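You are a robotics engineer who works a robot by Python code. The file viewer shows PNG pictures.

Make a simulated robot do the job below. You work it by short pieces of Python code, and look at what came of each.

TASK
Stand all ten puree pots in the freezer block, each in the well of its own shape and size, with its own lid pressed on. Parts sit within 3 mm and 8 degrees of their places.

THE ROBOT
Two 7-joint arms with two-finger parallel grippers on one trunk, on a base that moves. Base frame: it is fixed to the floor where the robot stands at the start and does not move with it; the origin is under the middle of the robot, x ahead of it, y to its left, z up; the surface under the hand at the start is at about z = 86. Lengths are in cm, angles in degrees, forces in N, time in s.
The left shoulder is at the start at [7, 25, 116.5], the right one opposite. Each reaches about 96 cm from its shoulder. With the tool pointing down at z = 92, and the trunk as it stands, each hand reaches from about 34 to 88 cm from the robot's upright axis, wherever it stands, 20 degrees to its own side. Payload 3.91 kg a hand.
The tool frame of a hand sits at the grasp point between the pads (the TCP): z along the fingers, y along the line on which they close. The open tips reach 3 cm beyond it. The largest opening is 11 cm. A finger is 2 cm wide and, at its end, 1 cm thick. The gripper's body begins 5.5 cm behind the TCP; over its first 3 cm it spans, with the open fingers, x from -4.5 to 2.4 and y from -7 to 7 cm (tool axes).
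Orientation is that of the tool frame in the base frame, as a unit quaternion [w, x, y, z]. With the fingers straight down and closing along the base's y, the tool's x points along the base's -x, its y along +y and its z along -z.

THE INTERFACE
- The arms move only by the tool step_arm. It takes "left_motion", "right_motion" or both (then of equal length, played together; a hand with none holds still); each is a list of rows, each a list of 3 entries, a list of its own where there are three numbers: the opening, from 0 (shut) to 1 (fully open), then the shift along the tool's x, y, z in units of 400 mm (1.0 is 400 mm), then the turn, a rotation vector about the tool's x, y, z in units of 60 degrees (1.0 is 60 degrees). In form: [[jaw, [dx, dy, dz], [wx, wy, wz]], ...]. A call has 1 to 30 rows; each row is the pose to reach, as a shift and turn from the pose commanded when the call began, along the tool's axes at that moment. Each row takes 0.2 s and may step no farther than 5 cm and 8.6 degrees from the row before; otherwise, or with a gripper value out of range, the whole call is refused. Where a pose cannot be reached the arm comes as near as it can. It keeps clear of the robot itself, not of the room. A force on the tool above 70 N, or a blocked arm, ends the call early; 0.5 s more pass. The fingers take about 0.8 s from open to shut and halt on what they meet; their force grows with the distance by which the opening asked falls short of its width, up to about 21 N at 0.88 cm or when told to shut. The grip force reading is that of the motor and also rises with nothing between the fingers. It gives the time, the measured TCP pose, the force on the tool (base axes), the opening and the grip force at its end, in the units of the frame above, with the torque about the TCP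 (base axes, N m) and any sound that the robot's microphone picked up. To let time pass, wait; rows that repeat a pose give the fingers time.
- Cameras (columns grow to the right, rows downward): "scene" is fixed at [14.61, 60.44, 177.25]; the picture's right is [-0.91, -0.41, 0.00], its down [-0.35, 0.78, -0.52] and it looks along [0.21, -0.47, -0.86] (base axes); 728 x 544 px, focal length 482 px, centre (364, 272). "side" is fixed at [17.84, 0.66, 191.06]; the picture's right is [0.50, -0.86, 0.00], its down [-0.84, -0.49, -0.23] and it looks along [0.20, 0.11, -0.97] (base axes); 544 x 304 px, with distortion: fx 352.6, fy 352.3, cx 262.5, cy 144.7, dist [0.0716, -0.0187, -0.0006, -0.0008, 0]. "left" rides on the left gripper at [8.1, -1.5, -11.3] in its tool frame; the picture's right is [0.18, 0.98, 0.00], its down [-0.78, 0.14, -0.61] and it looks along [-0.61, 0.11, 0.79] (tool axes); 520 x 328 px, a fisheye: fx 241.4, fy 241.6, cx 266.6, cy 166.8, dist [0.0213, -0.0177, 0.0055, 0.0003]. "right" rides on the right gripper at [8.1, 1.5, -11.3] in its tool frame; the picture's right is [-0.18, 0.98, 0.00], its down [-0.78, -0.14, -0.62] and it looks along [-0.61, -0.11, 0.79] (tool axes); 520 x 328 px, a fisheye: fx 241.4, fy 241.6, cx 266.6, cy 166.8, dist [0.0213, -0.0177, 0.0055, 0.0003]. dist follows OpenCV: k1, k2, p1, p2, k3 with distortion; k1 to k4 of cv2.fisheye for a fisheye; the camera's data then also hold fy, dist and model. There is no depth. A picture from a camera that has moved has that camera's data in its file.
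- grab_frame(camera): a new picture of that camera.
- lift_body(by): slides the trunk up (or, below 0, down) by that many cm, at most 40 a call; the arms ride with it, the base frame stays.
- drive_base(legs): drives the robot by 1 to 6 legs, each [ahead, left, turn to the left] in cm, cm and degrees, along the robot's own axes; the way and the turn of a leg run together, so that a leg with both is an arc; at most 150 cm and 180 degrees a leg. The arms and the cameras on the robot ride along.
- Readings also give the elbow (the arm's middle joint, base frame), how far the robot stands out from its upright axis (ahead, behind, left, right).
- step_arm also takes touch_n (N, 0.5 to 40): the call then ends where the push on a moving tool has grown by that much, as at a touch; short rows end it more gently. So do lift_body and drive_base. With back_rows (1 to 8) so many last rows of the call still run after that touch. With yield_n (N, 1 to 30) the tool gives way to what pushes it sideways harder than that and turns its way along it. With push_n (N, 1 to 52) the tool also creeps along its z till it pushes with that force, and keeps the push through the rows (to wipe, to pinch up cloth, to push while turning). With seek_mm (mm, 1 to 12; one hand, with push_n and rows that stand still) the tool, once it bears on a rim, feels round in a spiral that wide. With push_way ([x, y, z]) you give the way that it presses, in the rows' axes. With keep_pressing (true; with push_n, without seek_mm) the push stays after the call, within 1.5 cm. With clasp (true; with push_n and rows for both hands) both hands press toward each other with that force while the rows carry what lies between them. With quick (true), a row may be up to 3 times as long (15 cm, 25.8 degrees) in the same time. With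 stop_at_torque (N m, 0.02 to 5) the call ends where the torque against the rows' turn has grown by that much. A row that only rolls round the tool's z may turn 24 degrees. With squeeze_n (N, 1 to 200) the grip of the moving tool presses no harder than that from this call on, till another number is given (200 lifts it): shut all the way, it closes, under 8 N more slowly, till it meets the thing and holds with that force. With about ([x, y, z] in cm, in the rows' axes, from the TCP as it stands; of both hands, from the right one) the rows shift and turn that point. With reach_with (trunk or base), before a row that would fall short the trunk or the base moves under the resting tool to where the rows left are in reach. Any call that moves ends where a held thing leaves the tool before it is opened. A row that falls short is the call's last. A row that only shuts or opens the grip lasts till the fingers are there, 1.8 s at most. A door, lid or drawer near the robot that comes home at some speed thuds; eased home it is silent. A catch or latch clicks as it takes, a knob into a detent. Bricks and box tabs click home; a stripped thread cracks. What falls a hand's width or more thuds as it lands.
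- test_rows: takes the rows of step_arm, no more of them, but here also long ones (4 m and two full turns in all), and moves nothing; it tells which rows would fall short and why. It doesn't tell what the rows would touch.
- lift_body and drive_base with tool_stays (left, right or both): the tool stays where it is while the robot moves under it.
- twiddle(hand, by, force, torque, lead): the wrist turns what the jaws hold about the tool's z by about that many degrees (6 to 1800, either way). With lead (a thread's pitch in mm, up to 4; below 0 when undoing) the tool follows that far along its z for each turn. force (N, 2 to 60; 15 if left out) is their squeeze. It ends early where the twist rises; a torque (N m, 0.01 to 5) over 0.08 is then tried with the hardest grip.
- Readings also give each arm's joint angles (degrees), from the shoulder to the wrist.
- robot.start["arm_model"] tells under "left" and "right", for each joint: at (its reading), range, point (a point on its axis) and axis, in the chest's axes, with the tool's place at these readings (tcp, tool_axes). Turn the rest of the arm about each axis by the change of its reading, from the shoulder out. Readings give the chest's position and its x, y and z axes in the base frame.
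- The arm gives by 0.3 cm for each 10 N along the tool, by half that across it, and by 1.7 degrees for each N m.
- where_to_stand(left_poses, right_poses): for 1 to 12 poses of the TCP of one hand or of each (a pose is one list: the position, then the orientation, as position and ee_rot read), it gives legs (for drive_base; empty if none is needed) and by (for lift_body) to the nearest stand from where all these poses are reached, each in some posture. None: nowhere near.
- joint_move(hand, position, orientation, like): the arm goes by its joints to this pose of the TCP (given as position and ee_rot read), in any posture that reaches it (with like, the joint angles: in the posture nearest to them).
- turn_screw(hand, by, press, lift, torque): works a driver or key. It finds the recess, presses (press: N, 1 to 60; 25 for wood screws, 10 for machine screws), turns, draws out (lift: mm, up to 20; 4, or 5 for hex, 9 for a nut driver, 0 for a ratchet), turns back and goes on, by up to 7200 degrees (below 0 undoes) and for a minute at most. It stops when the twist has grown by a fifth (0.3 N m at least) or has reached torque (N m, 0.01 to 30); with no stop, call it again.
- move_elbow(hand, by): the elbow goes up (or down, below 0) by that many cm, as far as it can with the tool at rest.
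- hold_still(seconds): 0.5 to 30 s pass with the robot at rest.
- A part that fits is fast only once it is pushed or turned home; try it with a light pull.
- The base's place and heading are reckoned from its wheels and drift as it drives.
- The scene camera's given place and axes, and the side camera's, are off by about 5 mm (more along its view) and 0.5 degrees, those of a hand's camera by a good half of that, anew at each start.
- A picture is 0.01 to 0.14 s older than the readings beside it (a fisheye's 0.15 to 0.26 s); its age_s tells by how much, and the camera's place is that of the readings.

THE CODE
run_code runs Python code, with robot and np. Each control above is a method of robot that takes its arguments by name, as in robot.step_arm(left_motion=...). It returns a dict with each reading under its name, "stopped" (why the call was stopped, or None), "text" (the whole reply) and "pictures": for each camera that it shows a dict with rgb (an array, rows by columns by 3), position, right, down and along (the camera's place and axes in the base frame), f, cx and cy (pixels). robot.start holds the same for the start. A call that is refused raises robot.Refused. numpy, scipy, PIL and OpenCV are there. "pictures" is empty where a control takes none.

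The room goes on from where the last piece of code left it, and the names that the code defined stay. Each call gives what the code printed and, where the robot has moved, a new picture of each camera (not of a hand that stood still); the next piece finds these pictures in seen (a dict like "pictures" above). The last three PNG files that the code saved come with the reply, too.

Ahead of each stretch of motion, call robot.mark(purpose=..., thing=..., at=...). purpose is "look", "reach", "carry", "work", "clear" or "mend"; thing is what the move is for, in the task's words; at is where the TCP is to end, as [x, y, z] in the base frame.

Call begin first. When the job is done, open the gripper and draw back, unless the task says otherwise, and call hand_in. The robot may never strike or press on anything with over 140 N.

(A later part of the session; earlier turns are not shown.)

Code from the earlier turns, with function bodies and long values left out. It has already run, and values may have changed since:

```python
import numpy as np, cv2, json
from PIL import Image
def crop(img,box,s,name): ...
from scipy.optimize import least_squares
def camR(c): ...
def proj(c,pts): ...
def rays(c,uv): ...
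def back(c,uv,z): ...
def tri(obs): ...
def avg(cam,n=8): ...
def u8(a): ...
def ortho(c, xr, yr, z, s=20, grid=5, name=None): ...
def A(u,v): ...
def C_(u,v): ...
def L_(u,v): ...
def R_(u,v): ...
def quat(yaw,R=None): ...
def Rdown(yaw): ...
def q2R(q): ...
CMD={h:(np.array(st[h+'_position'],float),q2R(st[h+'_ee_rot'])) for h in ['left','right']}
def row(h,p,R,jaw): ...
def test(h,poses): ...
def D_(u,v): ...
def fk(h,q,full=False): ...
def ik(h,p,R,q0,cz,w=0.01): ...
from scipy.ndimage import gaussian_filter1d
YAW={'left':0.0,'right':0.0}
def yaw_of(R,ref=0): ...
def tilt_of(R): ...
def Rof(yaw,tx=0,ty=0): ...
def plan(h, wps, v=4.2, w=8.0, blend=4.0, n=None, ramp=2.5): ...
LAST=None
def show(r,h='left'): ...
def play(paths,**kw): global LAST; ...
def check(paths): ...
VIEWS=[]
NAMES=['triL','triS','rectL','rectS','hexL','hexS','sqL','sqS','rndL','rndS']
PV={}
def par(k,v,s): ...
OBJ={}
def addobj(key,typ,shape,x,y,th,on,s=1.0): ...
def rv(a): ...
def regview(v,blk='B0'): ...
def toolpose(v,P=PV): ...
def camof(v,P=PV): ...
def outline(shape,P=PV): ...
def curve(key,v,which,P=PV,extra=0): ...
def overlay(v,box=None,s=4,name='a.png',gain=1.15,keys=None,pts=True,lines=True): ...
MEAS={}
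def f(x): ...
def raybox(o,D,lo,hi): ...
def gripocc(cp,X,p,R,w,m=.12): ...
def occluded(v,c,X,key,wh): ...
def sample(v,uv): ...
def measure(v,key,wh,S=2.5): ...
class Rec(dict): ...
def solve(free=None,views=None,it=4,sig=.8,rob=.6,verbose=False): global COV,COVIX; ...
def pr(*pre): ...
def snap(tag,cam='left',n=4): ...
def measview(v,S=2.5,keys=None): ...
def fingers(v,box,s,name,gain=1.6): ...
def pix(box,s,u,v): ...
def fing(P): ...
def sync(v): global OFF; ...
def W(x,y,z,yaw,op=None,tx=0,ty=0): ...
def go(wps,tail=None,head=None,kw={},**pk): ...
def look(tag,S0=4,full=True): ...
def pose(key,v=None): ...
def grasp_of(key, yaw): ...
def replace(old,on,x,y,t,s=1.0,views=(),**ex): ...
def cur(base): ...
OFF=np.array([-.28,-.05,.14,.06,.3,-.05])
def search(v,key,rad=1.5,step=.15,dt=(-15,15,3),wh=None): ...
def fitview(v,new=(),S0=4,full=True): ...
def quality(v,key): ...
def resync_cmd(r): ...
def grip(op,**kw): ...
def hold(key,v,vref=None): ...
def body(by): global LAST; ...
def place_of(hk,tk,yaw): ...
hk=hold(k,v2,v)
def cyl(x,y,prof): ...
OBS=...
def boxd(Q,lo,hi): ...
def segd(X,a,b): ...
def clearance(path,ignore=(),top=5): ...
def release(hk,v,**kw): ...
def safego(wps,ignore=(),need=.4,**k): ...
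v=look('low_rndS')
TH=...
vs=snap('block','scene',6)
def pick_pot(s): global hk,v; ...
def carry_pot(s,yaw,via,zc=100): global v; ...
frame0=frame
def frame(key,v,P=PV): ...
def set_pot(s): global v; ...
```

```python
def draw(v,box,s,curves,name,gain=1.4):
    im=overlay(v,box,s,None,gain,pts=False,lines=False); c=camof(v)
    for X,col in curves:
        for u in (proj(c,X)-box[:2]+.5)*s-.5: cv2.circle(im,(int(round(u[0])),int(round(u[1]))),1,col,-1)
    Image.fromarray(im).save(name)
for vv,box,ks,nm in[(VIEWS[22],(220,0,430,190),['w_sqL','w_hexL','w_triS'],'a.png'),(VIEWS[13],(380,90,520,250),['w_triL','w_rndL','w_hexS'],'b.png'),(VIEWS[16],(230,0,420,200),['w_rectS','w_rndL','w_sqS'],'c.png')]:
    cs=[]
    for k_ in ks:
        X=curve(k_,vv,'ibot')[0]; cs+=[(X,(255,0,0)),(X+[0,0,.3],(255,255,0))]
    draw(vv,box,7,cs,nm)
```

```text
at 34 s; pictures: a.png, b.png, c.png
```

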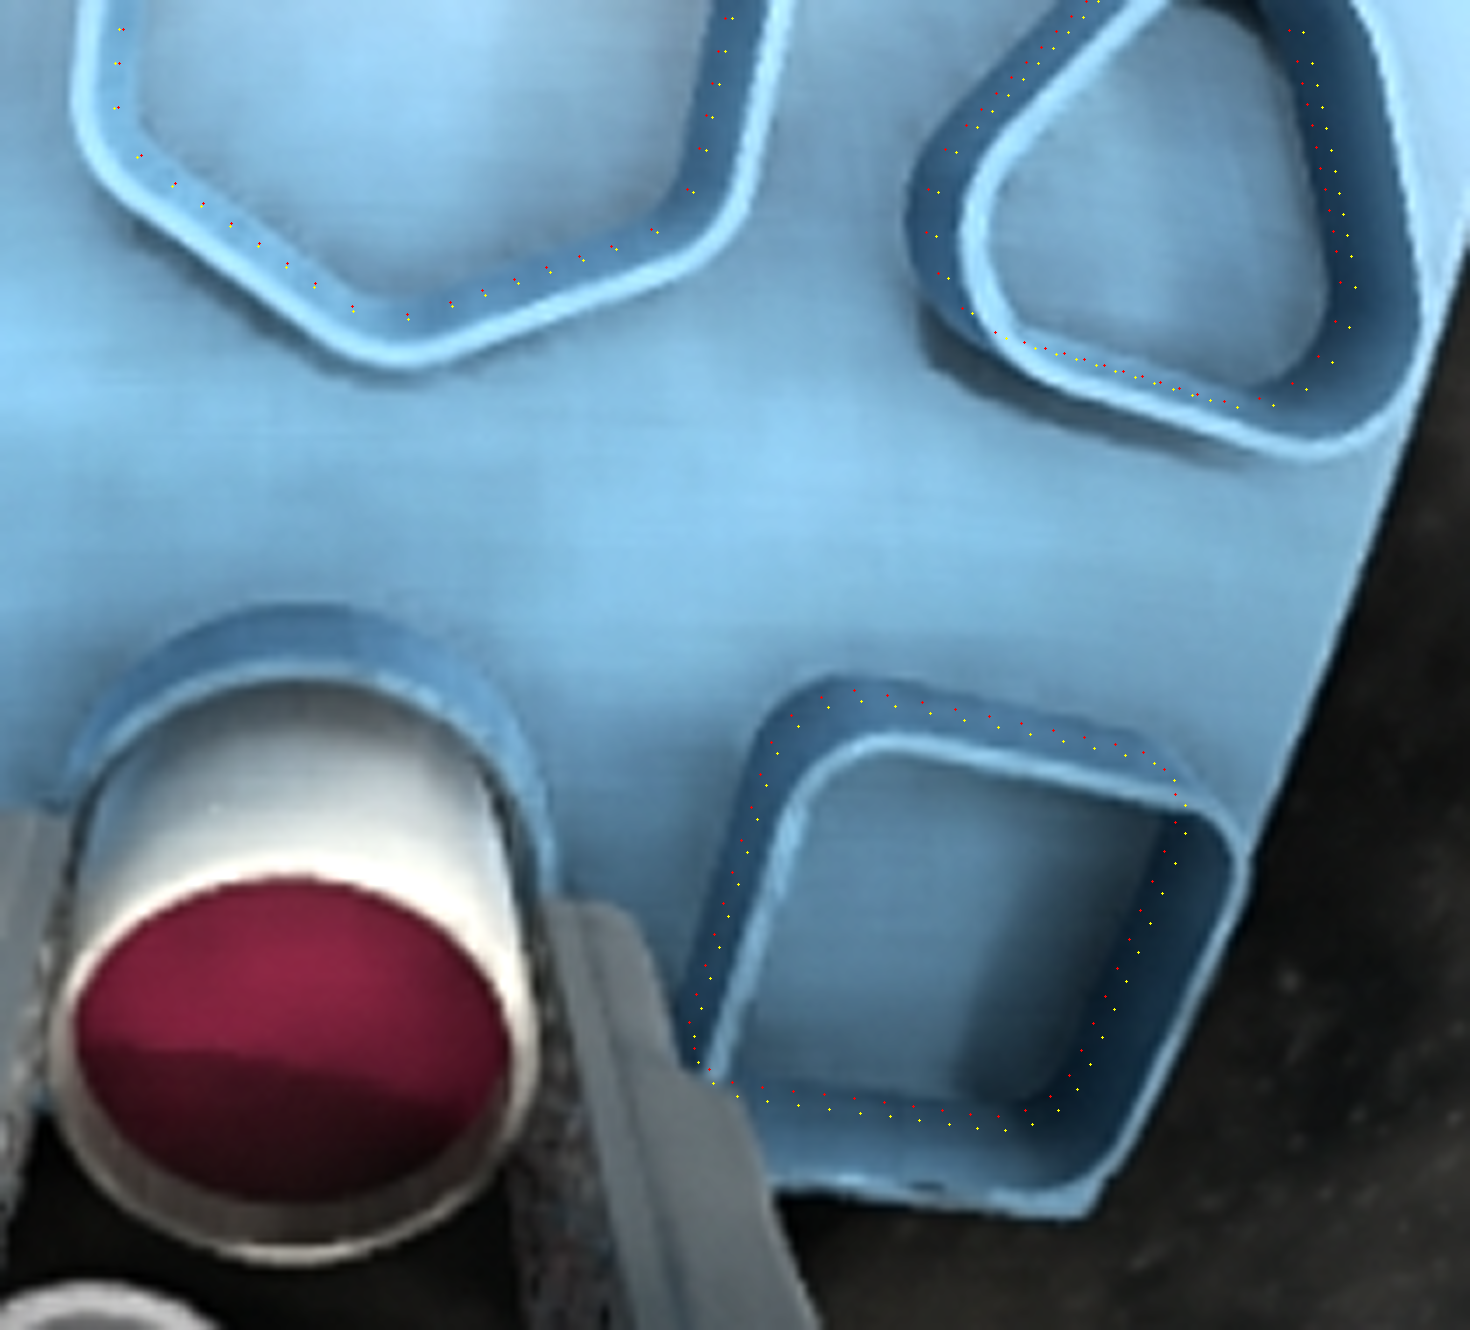

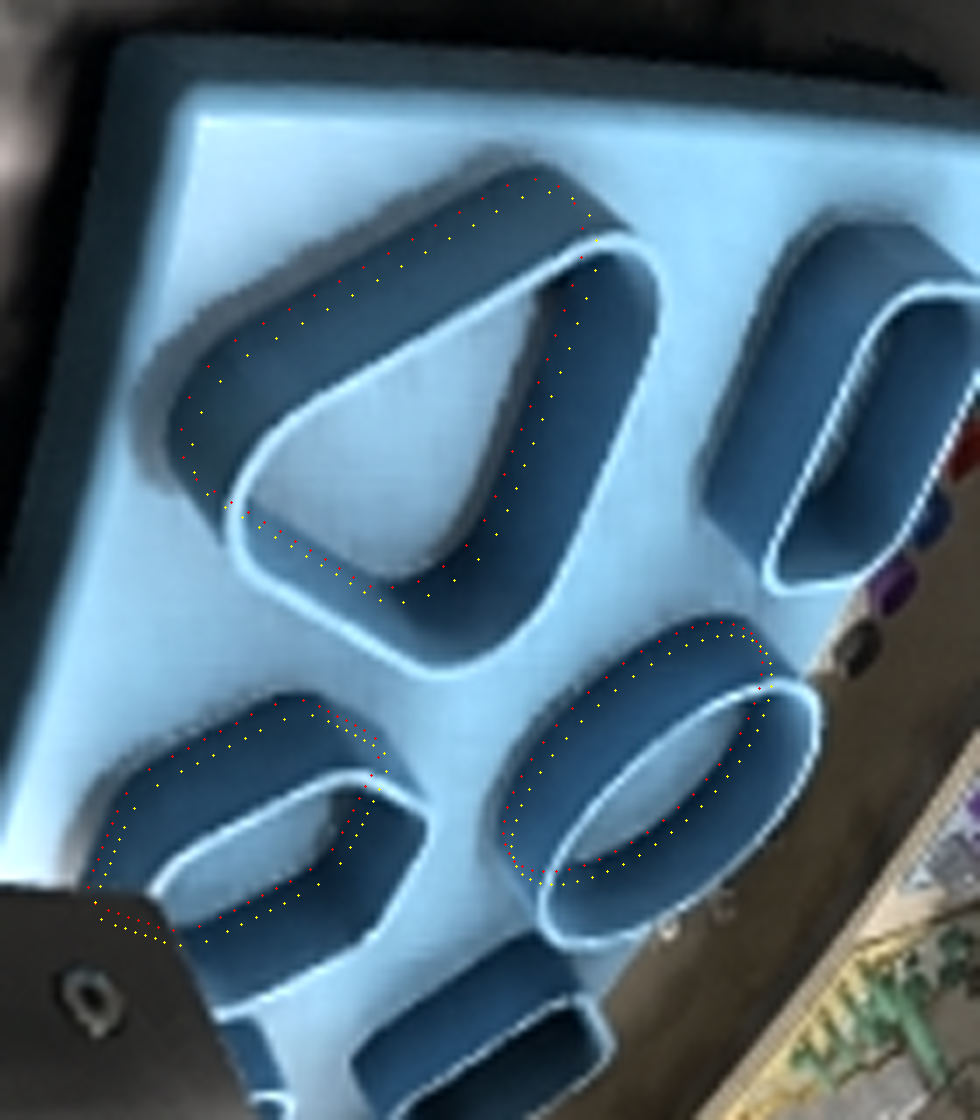

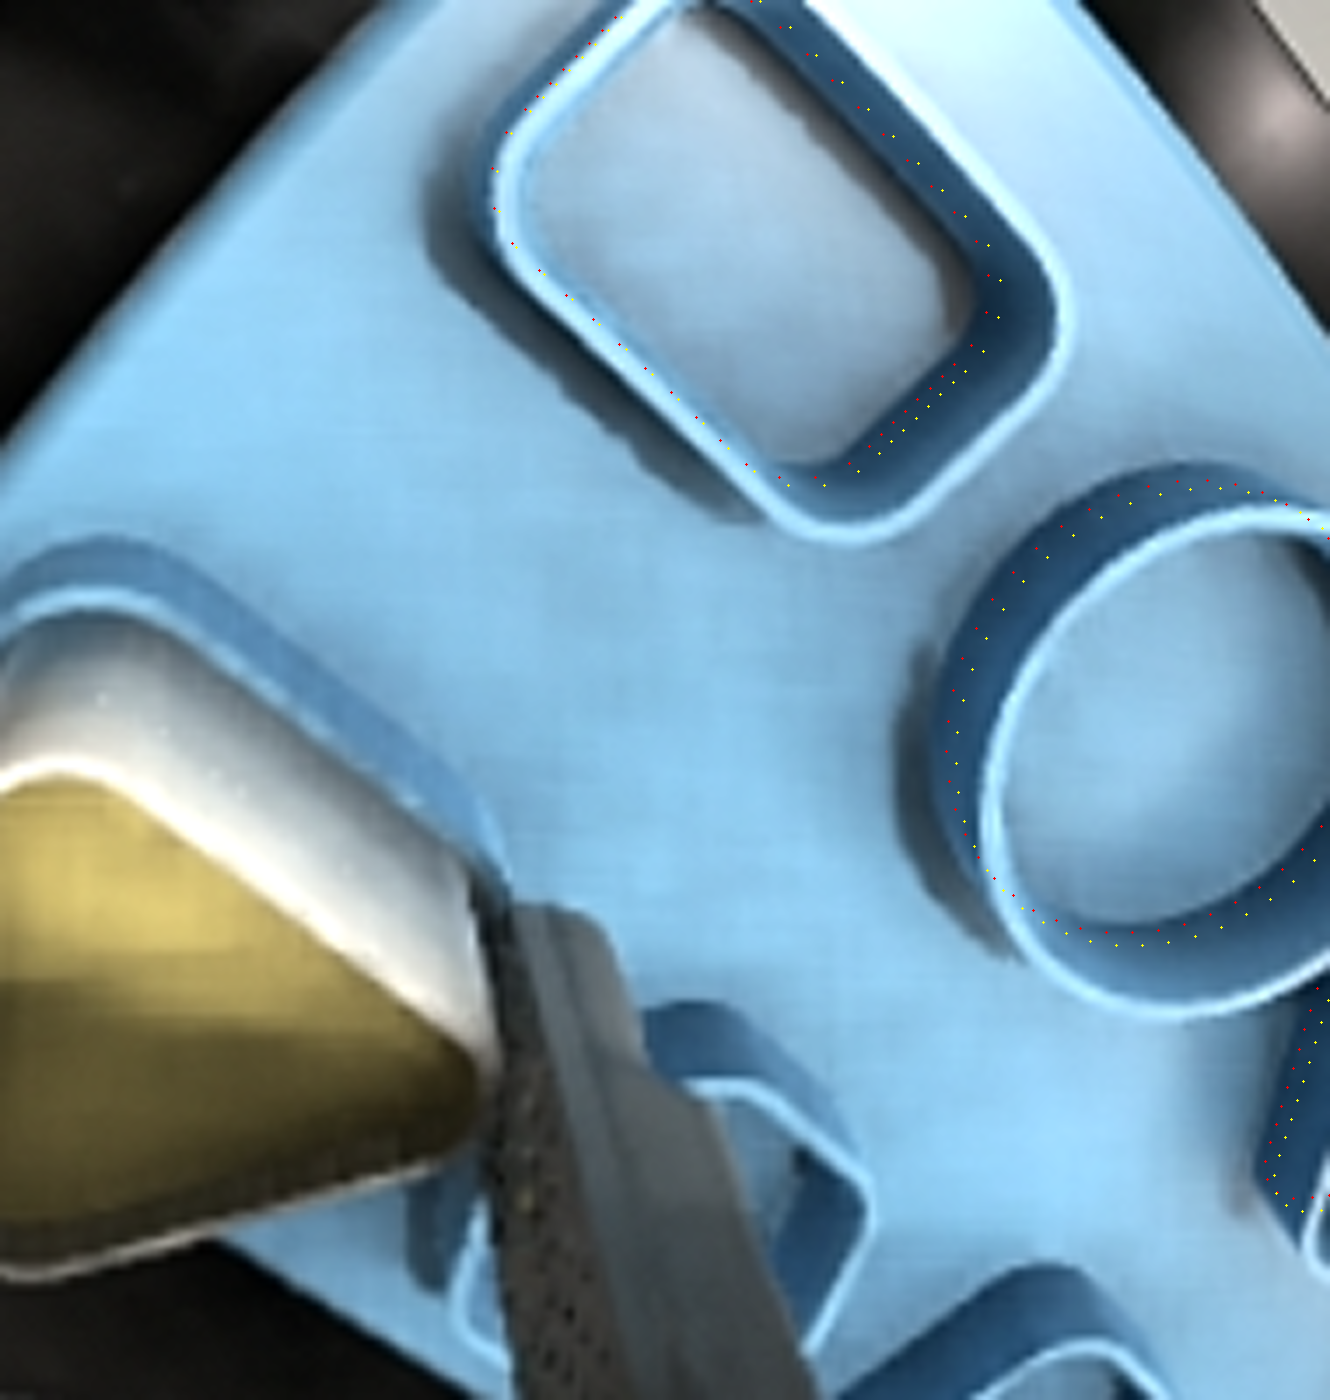

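```python
def edgefit(wh,sign):
    rowsA=[];rowsb=[]
    for vv in VIEWS:
        if vv['cam']!='left': continue
        c=camof(vv)
        for s_ in NAMES:
            k_='w_'+s_
            if (vv['id'],k_,'rim') not in MEAS: continue
            X,N=curve(k_,vv,wh,extra=-.15 if wh=='ibot' else 0); uv=proj(c,X)
            tg=proj(c,X+.01*np.cross([0,0,1],N))-uv; n=np.c_[tg[:,1],-tg[:,0]]; n/=np.linalg.norm(n,axis=1,keepdims=True)
            g=((proj(c,X+.01*N)-uv)*n).sum(1)/.01; n*=np.sign(g)[:,None]; g=np.abs(g); gz=((proj(c,X+[0,0,.01])-uv)*n).sum(1)/.01
            D=X-c['position']; ok=(uv[:,0]>5)&(uv[:,0]<514)&(uv[:,1]>5)&~occluded(vv,c,X,k_,'bot')&(g>5)&(np.hypot(D[:,0],D[:,1])<1.3*abs(D[:,2]))
            ok&=(gz*1.5+g*.15>3) if wh=='ibot' else (gz*1.5<-3)
            if not ok.any(): continue
            s=np.arange(-5,5.01,.25); I=sample(vv,uv[ok,None]+n[ok,None]*s[None,:,None]); ch=(I[...,2]-I[...,0])/(I[...,2]+I[...,0]+5)
            G=gaussian_filter1d(ch,2.5,axis=1,order=1)[:,8:-8]; b=G.argmax(1); good=(b>0)&(b<G.shape[1]-1)&(G.max(1)>.006)
            rowsA.append(np.c_[g[ok],gz[ok]][good]); rowsb.append(s[8:-8][b][good])
    A_=np.vstack(rowsA); b_=np.concatenate(rowsb); s=least_squares(lambda x:A_@x-b_,[0,0],loss='cauchy',f_scale=.4)
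    print(wh,len(b_),'offset %.3f z %.3f'%(s.x[0]+(-.15 if wh=='ibot' else 0),s.x[1]),np.median(np.abs(s.fun)))
edgefit('ibot',1); edgefit('bot',1); pr('wc','ww','bz','wh','z0','fz')
```

```text
ibot 545 offset -0.150 z 0.026 0.15524121029904137
bot 33 offset -0.033 z 0.318 0.2622679044935161
z0=86.13(0.00)  bz=1.81(0.00)  wh=1.60(0.00)  ww=0.20(0.00)  wc=0.28(0.00)  fz=0.23(0.00)
at 34 s; pictures: none, as the robot has not moved
```

```python
def leave_and_reach(nxt,yaw,via=(),zc=99.5,lift=0,hover=8.7,extra=1.8):
    global v
    s=OBJ[hk]['shape']; p0=toolpose(v)[0]; y0=YAW['left']
    robot.mark(purpose='clear',thing=TH[s]+' puree pot',at=[p0[0],p0[1],zc])
    grip(LAST['left_grip_width']+1.2); release(hk,v)
    if lift: body(lift)
    reach(nxt,yaw,via,zc,hover,extra,up=not lift)
def reach(nxt,yaw,via=(),zc=99.5,hover=8.7,extra=1.8,up=True):
    global v
    k=cur(nxt); xy,z,yaw,wd=grasp_of(k,yaw); p0=CMD['left'][0]+OFF[:3]; y0=YAW['left']+OFF[3]; o=OBJ[k]
    robot.mark(purpose='reach',thing=TH[o['shape']]+(' puree pot' if o['typ']=='pot' else ' lid'),at=[*xy,z+hover])
    pts=np.array([p0[:2]]+list(via)+[xy]); L=np.r_[0,np.cumsum(np.linalg.norm(np.diff(pts,axis=0),axis=1))]
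    wps=[W(*q,zc if l<L[-1] else min(zc,z+hover+3.5),y0+(yaw-y0)*l/L[-1],None if l==0 else wd+extra) for q,l in zip(pts,L)]
    safego(wps[0 if up else 1:]+[W(*xy,z+hover,yaw)],need=.3)
    v=look('low_'+nxt); print(quality(v,k),grasp_of(k,yaw))
    overlay(v,(0,0,520,230),3,'b.png')
leave_and_reach('p_sqL',-37,[(42,24),(58,5)])
```

```text
t 34.1 pos [39.61, 43.26, 92.91] yaw 0.00 tilt [0.11 0.23] | cmd [39.83 43.3  92.47] -0.07 | F [0.9, -0.6, 0.0] M [-0.02, -0.02, 0.03] w 5.45 gf 0.0
   q [71.5, 85.7, -94.1, 124.4, 75.7, -72.4, 40.9] elbow [12.06, 64.53, 123.92] chest [0.27, -0.01, 125.44] stopped None
   extra {'left_mean force': [-0.33, 0.61, 0.4], 'right_mean force': [0.16, -0.35, -0.12], "left joints allow a turn about the tool's z of": [210.0, -130.0]}
released at [ 0.09 -0.05  0.36] 0.0 deg from the well
clear: finger-p_rndS#2 0.6@2, body-wall 1.7@19, finger-p_sqL 1.7@20, finger-w_rndS 2.8@2, finger-p_triL#3 4.1@8 | end q [ 80.  -9. -88.  25.  83. -83.  -2.] elbow [ 46.  17. 119.]
t 39.3 pos [77.48, -2.35, 94.72] yaw -37.20 tilt [-0.   -0.36] | cmd [77.59 -2.4  93.98] -37.16 | F [0.3, 0.0, -0.5] M [-0.04, 0.01, -0.01] w 6.33 gf 0.1
   q [80.8, -8.2, -90.7, 26.6, 85.1, -81.6, -2.0] elbow [45.71, 17.31, 119.13] chest [0.5, -0.3, 125.6] stopped None
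   extra {"left joints allow a turn about the tool's z of": [170.0, -170.0]}
view 23 p_sqL:47/0.16 p_rndL:21/0.18 l_sqL:47/0.20
true [77.49 -2.51 94.62] yaw -37.15 tilt [-0.03 -0.38] OFF [-0.1  -0.11  0.64  0.   -0.1  -0.07]
(43, 0.15751127200749965) (array([77.56434327, -2.39801104]), np.float64(86.10372161998878), np.float64(-37.048962169431206), np.float64(4.625519361593341))
at 39 s; pictures: scene, left, side, b.png
```

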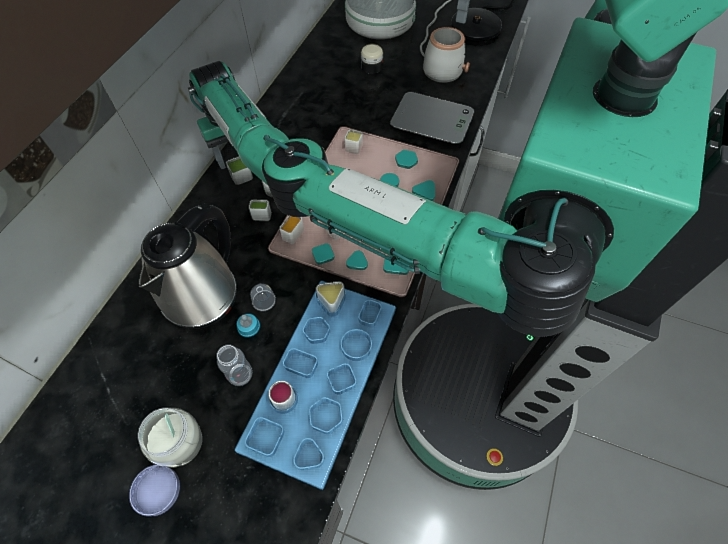

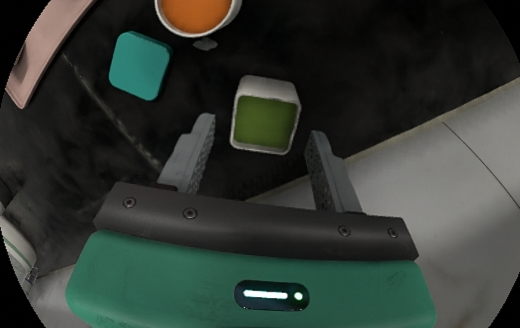

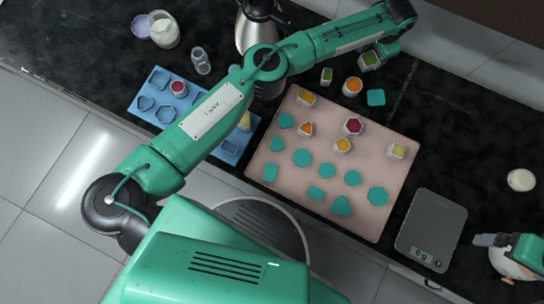

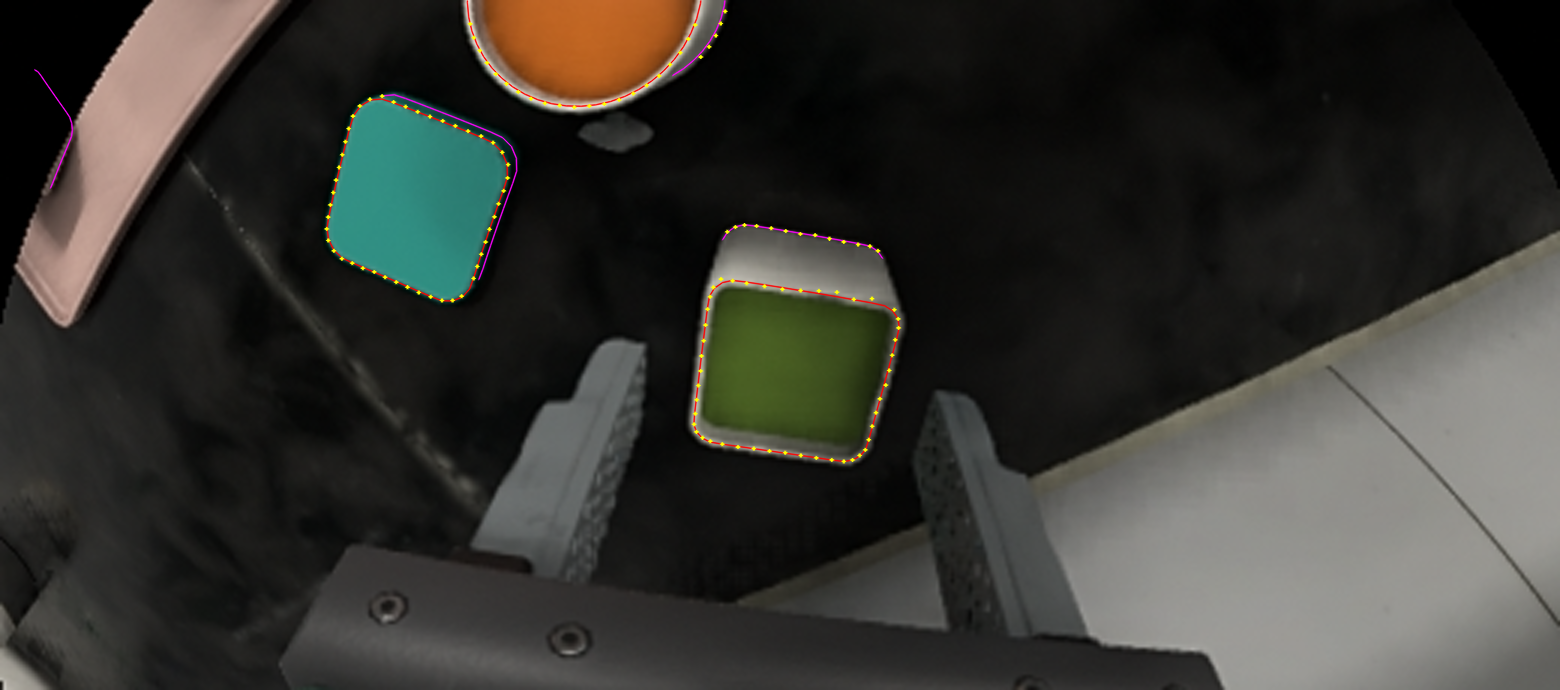

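```python
pick_pot('sqL')
carry_pot('sqL',2,[(57,6),(41,26)])
```

```text
t 41.1 pos [77.43, -2.38, 91.32] yaw -36.98 tilt [0. 0.] | cmd [77.67 -2.29 90.61] -37.05 | F [-0.2, 1.2, -0.1] M [0.0, -0.02, 0.02] w 6.33 gf 0.1
   q [78.0, -11.7, -90.2, 18.7, 84.1, -79.4, -6.1] elbow [44.81, 14.73, 117.64] chest [0.4, -0.33, 125.46] stopped None
   extra {"left joints allow a turn about the tool's z of": [160.0, -180.0]}
view 24 p_sqL:47/0.16 p_rndL:22/0.12 l_sqL:48/0.24
true [77.54 -2.4  91.28] yaw -37.05 tilt [ 0.04 -0.08] OFF [-0.13 -0.11  0.67  0.   -0.06 -0.16]
t 43.3 pos [77.49, -2.17, 91.26] yaw -37.09 tilt [0.18 0.18] | cmd [77.67 -2.29 90.61] -37.05 | F [0.9, -1.2, 2.0] M [-0.04, -0.08, -0.01] w 4.65 gf 12.3
   q [78.0, -12.2, -90.1, 17.6, 84.0, -79.6, -6.7] elbow [44.61, 14.45, 117.81] chest [0.39, -0.28, 125.47] stopped None
   extra {'left_mean force': [0.03, -0.14, 0.76], 'right_mean force': [-0.04, 0.0, 0.06], "left joints allow a turn about the tool's z of": [160.0, -180.0]}
width expected 4.63
view 25 p_sqL#1:33/0.29 p_rndL:23/0.12 l_sqL:48/0.23
true [77.51 -2.34 91.21] yaw -37.00 tilt [0.14 0.13] OFF [-0.16 -0.06  0.6   0.05  0.04  0.06]
p_sqL#1.x=0.14(0.04)  p_sqL#1.y=-0.01(0.03)  p_sqL#1.t=89.75(0.68)  p_sqL#1.z=-5.15(0.03)  p_sqL#1.u=-0.07(0.44)  p_sqL#1.v=-0.94(0.52)
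clear: held-w_sqL 1.2@24, body-wall 1.8@2, held-p_rndS#2 2.0@22, finger-p_rndS#2 2.1@24, held-w_rndS 2.2@24 | end q [ 76.  94. -94. 120.  82. -74.  30.] elbow [  7.  65. 125.]
t 49.4 pos [39.36, 50.63, 95.78] yaw 2.41 tilt [-0.11 -0.  ] | cmd [39.39 50.78 95.25] 2.67 | F [0.1, 0.1, -1.1] M [0.05, 0.04, 0.02] w 4.65 gf 12.6
   q [73.3, 93.4, -91.4, 119.4, 81.7, -73.6, 29.7] elbow [6.57, 65.07, 125.69] chest [0.19, 0.06, 125.51] stopped None
   extra {"left joints allow a turn about the tool's z of": [200.0, -140.0]}
view 26 p_rectS:34/0.10 p_sqL#1:34/0.17 p_rndS#2:48/0.15 w_triL:17/0.15 w_hexS:48/0.11 w_rectL:48/0.05 w_rndS:26/0.08 w_sqL:16/0.13 w_rndL:10/0.07 w_sqS:22/0.05 w_hexL:20/0.07 w_triS:24/0.07
true [39.34 50.67 95.87] yaw 2.40 tilt [-0.08 -0.03] OFF [-0.05 -0.11  0.62 -0.27 -0.04  0.03]
p_sqL#1.x=0.13(0.04)  p_sqL#1.y=-0.01(0.03)  p_sqL#1.t=90.08(0.48)  p_sqL#1.z=-5.17(0.03)  p_sqL#1.u=-0.07(0.39)  p_sqL#1.v=-0.01(0.36)
(array([39.24542092, 50.7056527 , 93.05375046]), np.float64(2.44639386580738))
at 49 s; pictures: scene, left, side, a.png
```

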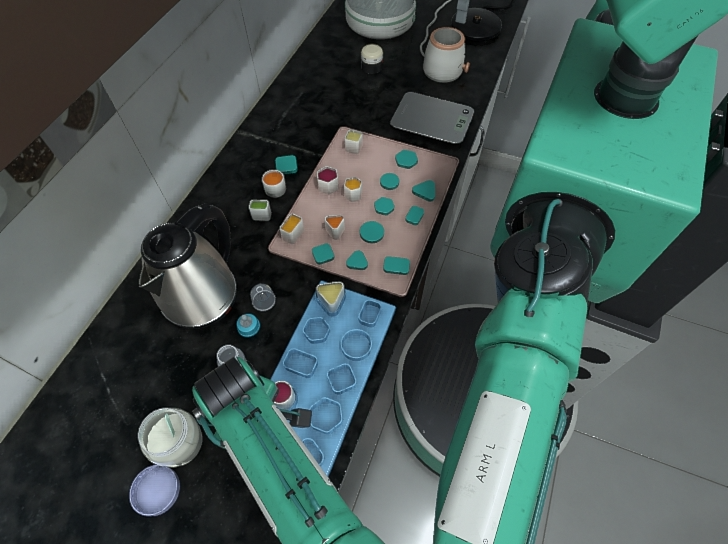

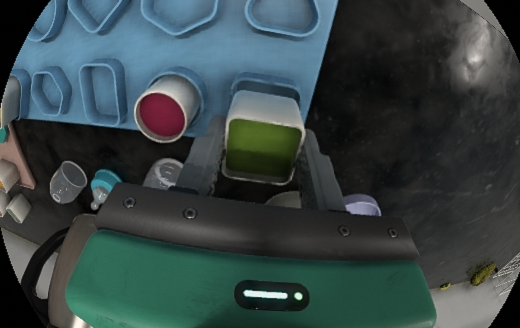

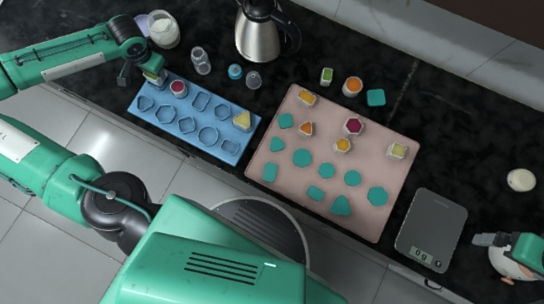

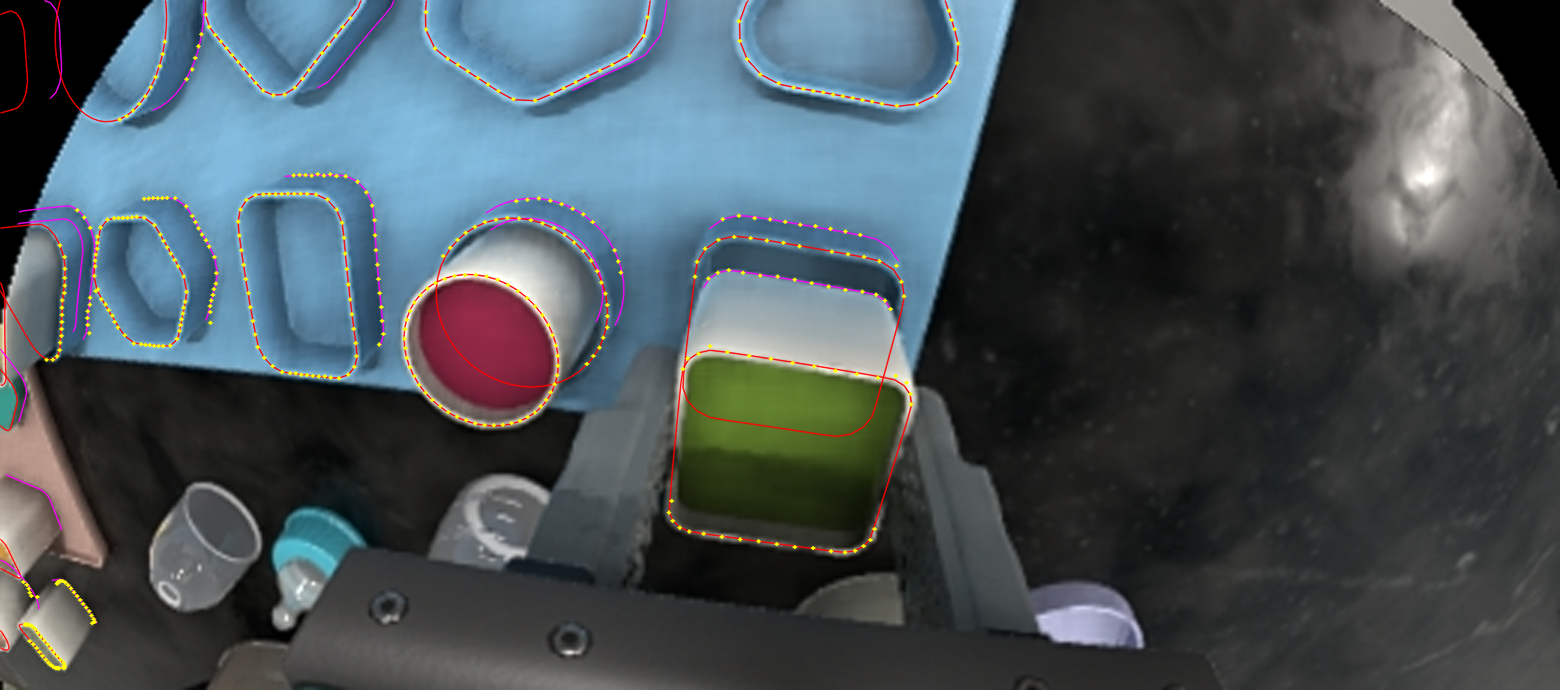

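```python
set_pot('sqL')
leave_and_reach('p_rectL',-4,[(42,27)])
pr('fz','z0','ph','bz')
```

```text
t 51.1 pos [39.12, 50.82, 93.18] yaw 2.41 tilt [0. 0.] | cmd [39.29 50.82 92.51] 2.72 | F [-0.3, 0.5, 1.8] M [0.03, 0.04, -0.04] w 4.65 gf 12.4
   q [70.8, 92.3, -93.1, 118.1, 79.6, -69.9, 30.1] elbow [7.23, 64.95, 125.41] chest [0.17, 0.03, 125.52] stopped None
   extra {"left joints allow a turn about the tool's z of": [200.0, -140.0]}
view 27 p_rectS:7/0.32 p_sqL#1:33/0.15 p_rndS#2:48/0.11 w_hexS:41/0.06 w_rectL:48/0.06 w_rndS:24/0.06 w_sqL:14/0.07 w_sqS:20/0.07 w_hexL:20/0.06 w_triS:24/0.07
true [39.24 50.76 93.24] yaw 2.43 tilt [-0.03 -0.05] OFF [-0.06 -0.06  0.72 -0.29 -0.07 -0.02]
off [-0.    0.06  0.18]
t 51.7 pos [39.06, 50.73, 93.21] yaw 2.98 tilt [-0.    0.11] | cmd [39.29 50.82 92.51] 2.72 | F [-0.5, 0.1, -0.4] M [0.0, 0.02, -0.02] w 5.88 gf 0.0
   q [70.7, 92.2, -93.2, 118.1, 79.6, -69.9, 30.7] elbow [7.23, 65.02, 125.33] chest [0.19, 0.05, 125.51] stopped None
   extra {'left_mean force': [-0.04, 0.28, 1.05], 'right_mean force': [-0.02, 0.12, -0.22], "left joints allow a turn about the tool's z of": [200.0, -140.0]}
released at [0.01 0.06 0.18] 0.4 deg from the well
clear: finger-p_sqL#2 0.6@2, finger-p_rndS#2 1.5@2, finger-p_rectL 1.8@16, finger-p_triL#3 4.1@9, finger-p_triS 5.2@16 | end q [ 77.  29. -89.  99.  78. -87.  66.] elbow [ 43.  42. 117.]
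t 56.0 pos [56.86, 8.54, 95.06] yaw -4.01 tilt [0.12 0.11] | cmd [56.94  8.46 94.48] -4.09 | F [0.6, 0.1, 0.1] M [-0.04, 0.02, -0.03] w 6.85 gf 0.0
   q [80.0, 28.8, -93.6, 98.4, 80.1, -83.1, 66.3] elbow [42.41, 42.54, 119.35] chest [0.37, -0.21, 125.32] stopped None
   extra {"left joints allow a turn about the tool's z of": [230.0, -110.0]}
view 28 p_triS:20/0.07 p_rectL:48/0.17 p_hexL:48/0.12 p_hexS:32/0.09 l_sqS:25/0.67
true [56.94  8.41 95.03] yaw -4.05 tilt [0.15 0.13] OFF [-0.   -0.05  0.55  0.05  0.08  0.11]
(46, 0.16939180466456888) (array([56.87607136,  8.41202871]), np.float64(86.50325509558512), np.float64(-4.3096010368169), np.float64(5.143198450556306))
z0=86.08(0.04)  ph=4.17(0.03)  bz=1.80(0.04)  fz=0.19(0.05)
at 56 s; pictures: scene, left, side, b.png
```

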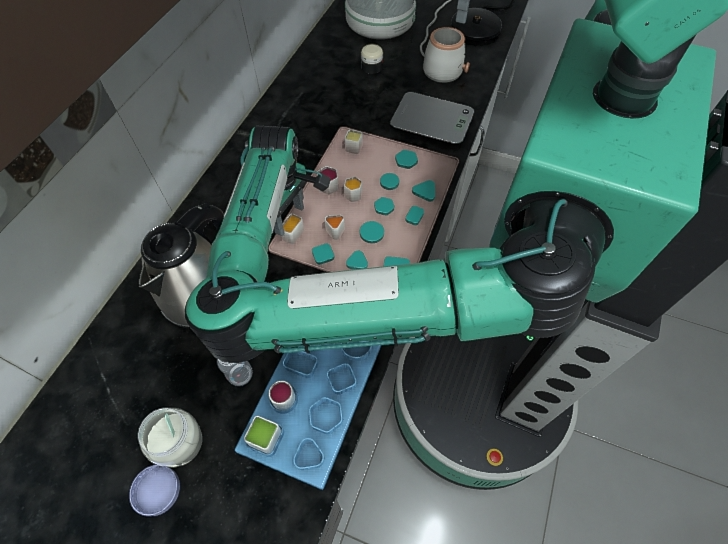

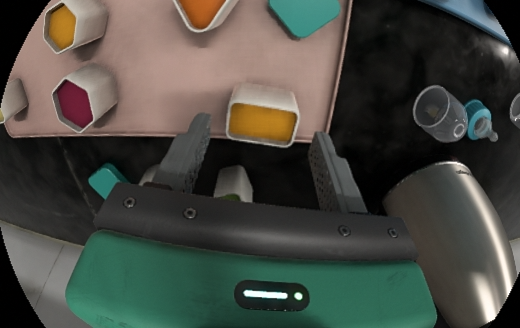

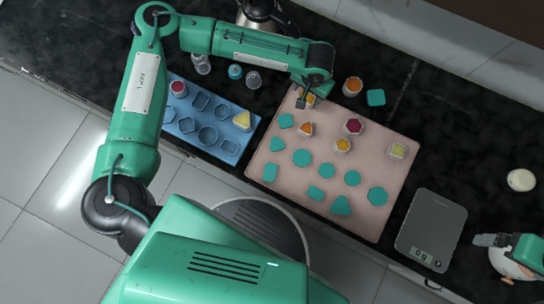

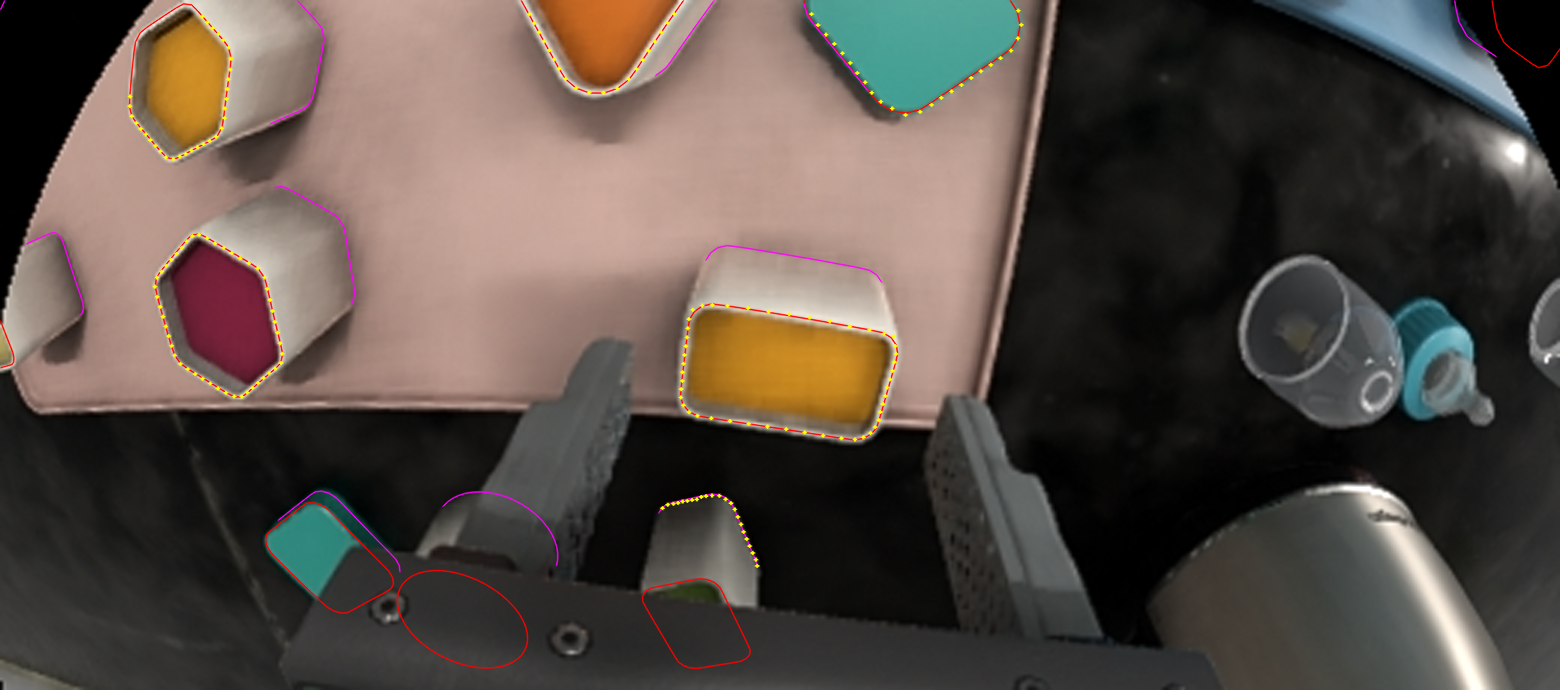

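```python
pick_pot('rectL')
carry_pot('rectL',-87,[])
```

```text
t 58.3 pos [56.73, 8.54, 91.72] yaw -4.01 tilt [0.12 0.11] | cmd [56.88  8.47 91.11] -4.36 | F [-0.2, 0.0, -0.2] M [-0.02, -0.02, 0.02] w 6.85 gf 0.0
   q [77.3, 28.3, -94.7, 96.9, 77.4, -80.9, 66.0] elbow [42.2, 42.13, 117.43] chest [0.37, -0.21, 125.32] stopped None
   extra {"left joints allow a turn about the tool's z of": [240.0, -110.0]}
view 29 p_triS:21/0.05 p_rectL:48/0.13 p_hexL:48/0.17 p_hexS:17/0.06 l_sqS:25/0.71
true [56.83  8.58 91.7 ] yaw -4.05 tilt [0.18 0.15] OFF [-0.05  0.11  0.59  0.3   0.26  0.25]
t 59.0 pos [56.74, 8.49, 91.77] yaw -4.01 tilt [ 0.11 -0.23] | cmd [56.88  8.47 91.11] -4.36 | F [0.7, -0.1, 0.2] M [-0.02, 0.02, 0.01] w 5.16 gf 9.3
   q [77.3, 28.4, -94.8, 97.2, 77.0, -80.7, 66.2] elbow [42.4, 42.31, 117.29] chest [0.36, -0.22, 125.32] stopped None
   extra {'left_mean force': [0.01, 0.08, 0.04], 'right_mean force': [-0.05, 0.05, -0.03], "left joints allow a turn about the tool's z of": [240.0, -110.0]}
width expected 5.14
view 30 p_triS:21/0.14 p_rectL#1:35/0.23 p_hexL:48/0.15 p_hexS:17/0.17 l_sqS:25/0.73
true [56.83  8.47 91.75] yaw -4.07 tilt [ 0.07 -0.18] OFF [-0.05  0.01  0.65  0.29  0.15 -0.07]
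p_rectL#1.x=0.02(0.06)  p_rectL#1.y=-0.04(0.04)  p_rectL#1.t=89.72(0.87)  p_rectL#1.z=-5.20(0.04)  p_rectL#1.u=-0.06(0.48)  p_rectL#1.v=0.09(0.62)
clear: held-w_rectL 1.2@16, held-w_hexS 2.3@16, held-w_rndS 2.4@16, held-p_rndS#2 2.4@16, held-p_triL#3 3.1@9 | end q [ 80.  79. -98. 131.  77. -78. -34.] elbow [ 17.  64. 123.]
t 63.4 pos [39.93, 35.98, 95.8] yaw -87.41 tilt [-0.09  0.24] | cmd [40.14 35.94 95.24] -87.51 | F [0.2, -0.1, -0.2] M [0.02, 0.0, -0.01] w 5.16 gf 12.6
   q [78.2, 78.4, -96.6, 130.1, 76.6, -77.7, -34.2] elbow [16.94, 63.76, 123.05] chest [0.25, -0.08, 125.49] stopped None
   extra {"left joints allow a turn about the tool's z of": [130.0, -200.0]}
view 31 p_rectL#1:33/0.57 p_rndS#2:34/0.10 w_hexS:16/0.14 w_rectL:18/0.09 w_rndL:19/0.16 w_sqS:48/0.07 w_hexL:26/0.18
true [40.06 35.93 95.82] yaw -87.44 tilt [-0.13  0.23] OFF [-0.08 -0.01  0.58  0.07  0.03  0.16]
p_rectL#1.x=0.04(0.05)  p_rectL#1.y=-0.05(0.04)  p_rectL#1.t=90.01(0.68)  p_rectL#1.z=-5.18(0.04)  p_rectL#1.u=-0.04(0.45)  p_rectL#1.v=-1.08(0.47)
(array([40.09273387, 35.97722582, 93.06642688]), np.float64(-87.49976523748686))
at 63 s; pictures: scene, left, side, a.png
```

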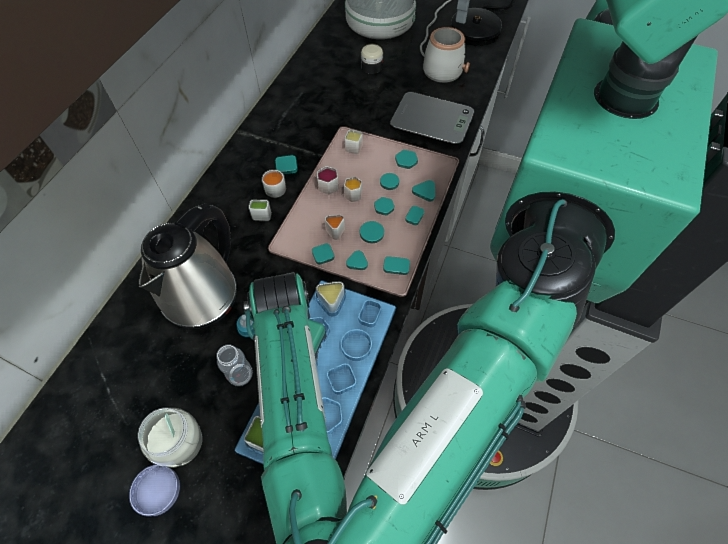

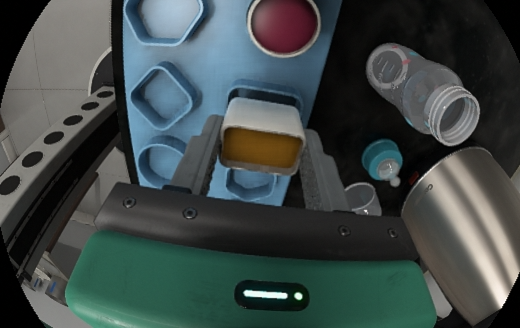

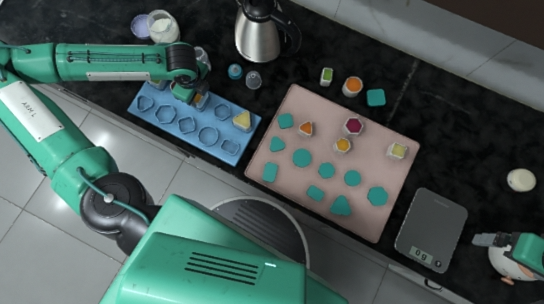

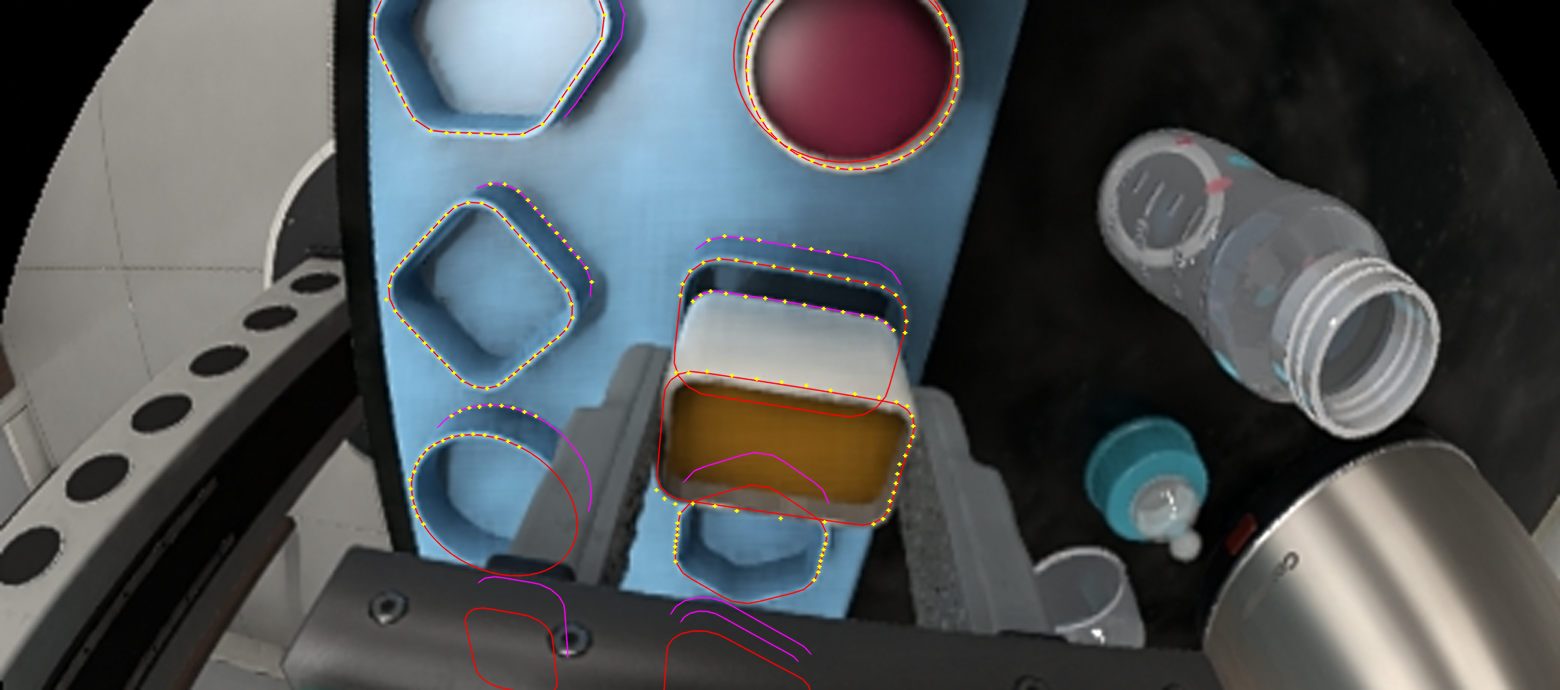

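```python
set_pot('rectL')
leave_and_reach('p_hexS',-78)
pick_pot('hexS')
carry_pot('hexS',-87,[])
```

```text
t 65.0 pos [40.04, 36.02, 93.46] yaw -87.41 tilt [ 0.08 -0.08] | cmd [40.17 35.99 92.6 ] -87.57 | F [-0.3, 2.4, 2.9] M [0.11, 0.07, 0.03] w 5.16 gf 12.4
   q [78.0, 77.3, -100.8, 129.0, 73.1, -74.4, -33.1] elbow [17.4, 63.39, 123.29] chest [0.24, -0.06, 125.52] stopped None
   extra {"left joints allow a turn about the tool's z of": [140.0, -200.0]}
view 32 p_rectL#1:35/0.38 p_rndS#2:34/0.16 w_hexS:13/0.14 w_rectL:15/0.21 w_rndL:13/0.04 w_sqS:48/0.07 w_hexL:26/0.22
true [40.03 35.92 93.51] yaw -87.42 tilt [ 0.14 -0.17] OFF [-0.14 -0.07  0.91  0.15  0.17 -0.01]
off [-0.09 -0.04  0.46]
Traceback (most recent call last):
  File "code32", line 2, in <module>
    set_pot('rectL')
    ~~~~~~~^^^^^^^^^
  File "code25", line 14, in set_pot
    assert d[2]<.45 and np.linalg.norm(d[:2])<.2
           ^^^^^^^^^^^^^^^^^^^^^^^^^^^^^^^^^^^^^
AssertionError
at 65 s; pictures: scene, left, side
```

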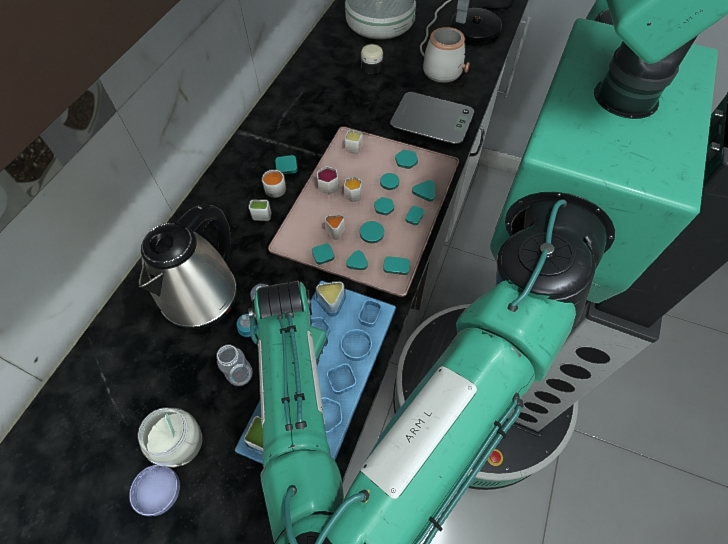

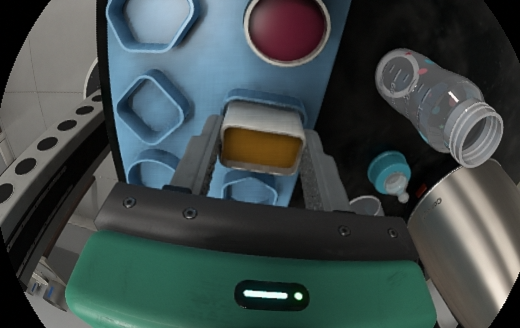

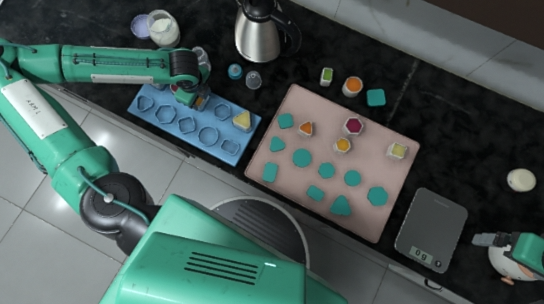

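```python
p=toolpose(v)[0]
r=go([W(p[0]+.05,p[1]+.07,p[2]-.25,-87.45)],v=.3,ramp=1)
v=look('in2_rectL',full=False); d=toolpose(v)[0]-place_of(hk,'w_rectL',-87)[0]; print('off',d.round(2)); pr(hk)
overlay(v,(160,40,360,200),7,'a.png',gain=1.4);
```

```text
t 65.6 pos [40.05, 36.02, 93.45] yaw -87.41 tilt [0. 0.] | cmd [40.22 36.06 92.35] -87.60 | F [-0.8, -0.1, 5.8] M [0.1, 0.09, 0.02] w 5.16 gf 13.0
   q [77.9, 77.3, -100.7, 128.8, 73.2, -74.3, -33.4] elbow [17.4, 63.39, 123.29] chest [0.16, -0.02, 125.57] stopped None
   extra {"left joints allow a turn about the tool's z of": [140.0, -200.0]}
view 33 p_rectL#1:35/0.48 p_rndS#2:34/0.22 w_hexS:16/0.05 w_rectL:14/0.10 w_rndL:12/0.04 w_sqS:48/0.06 w_hexL:26/0.18
true [40.04 35.91 93.34] yaw -87.43 tilt [ 0.17 -0.13] OFF [-0.18 -0.14  0.99  0.17  0.34 -0.14]
off [-0.07 -0.04  0.28]
p_rectL#1.x=0.02(0.06)  p_rectL#1.y=-0.07(0.04)  p_rectL#1.t=90.60(0.82)  p_rectL#1.z=-5.17(0.04)  p_rectL#1.u=-0.01(0.48)  p_rectL#1.v=-0.85(0.64)
at 66 s; pictures: scene, side, a.png
```

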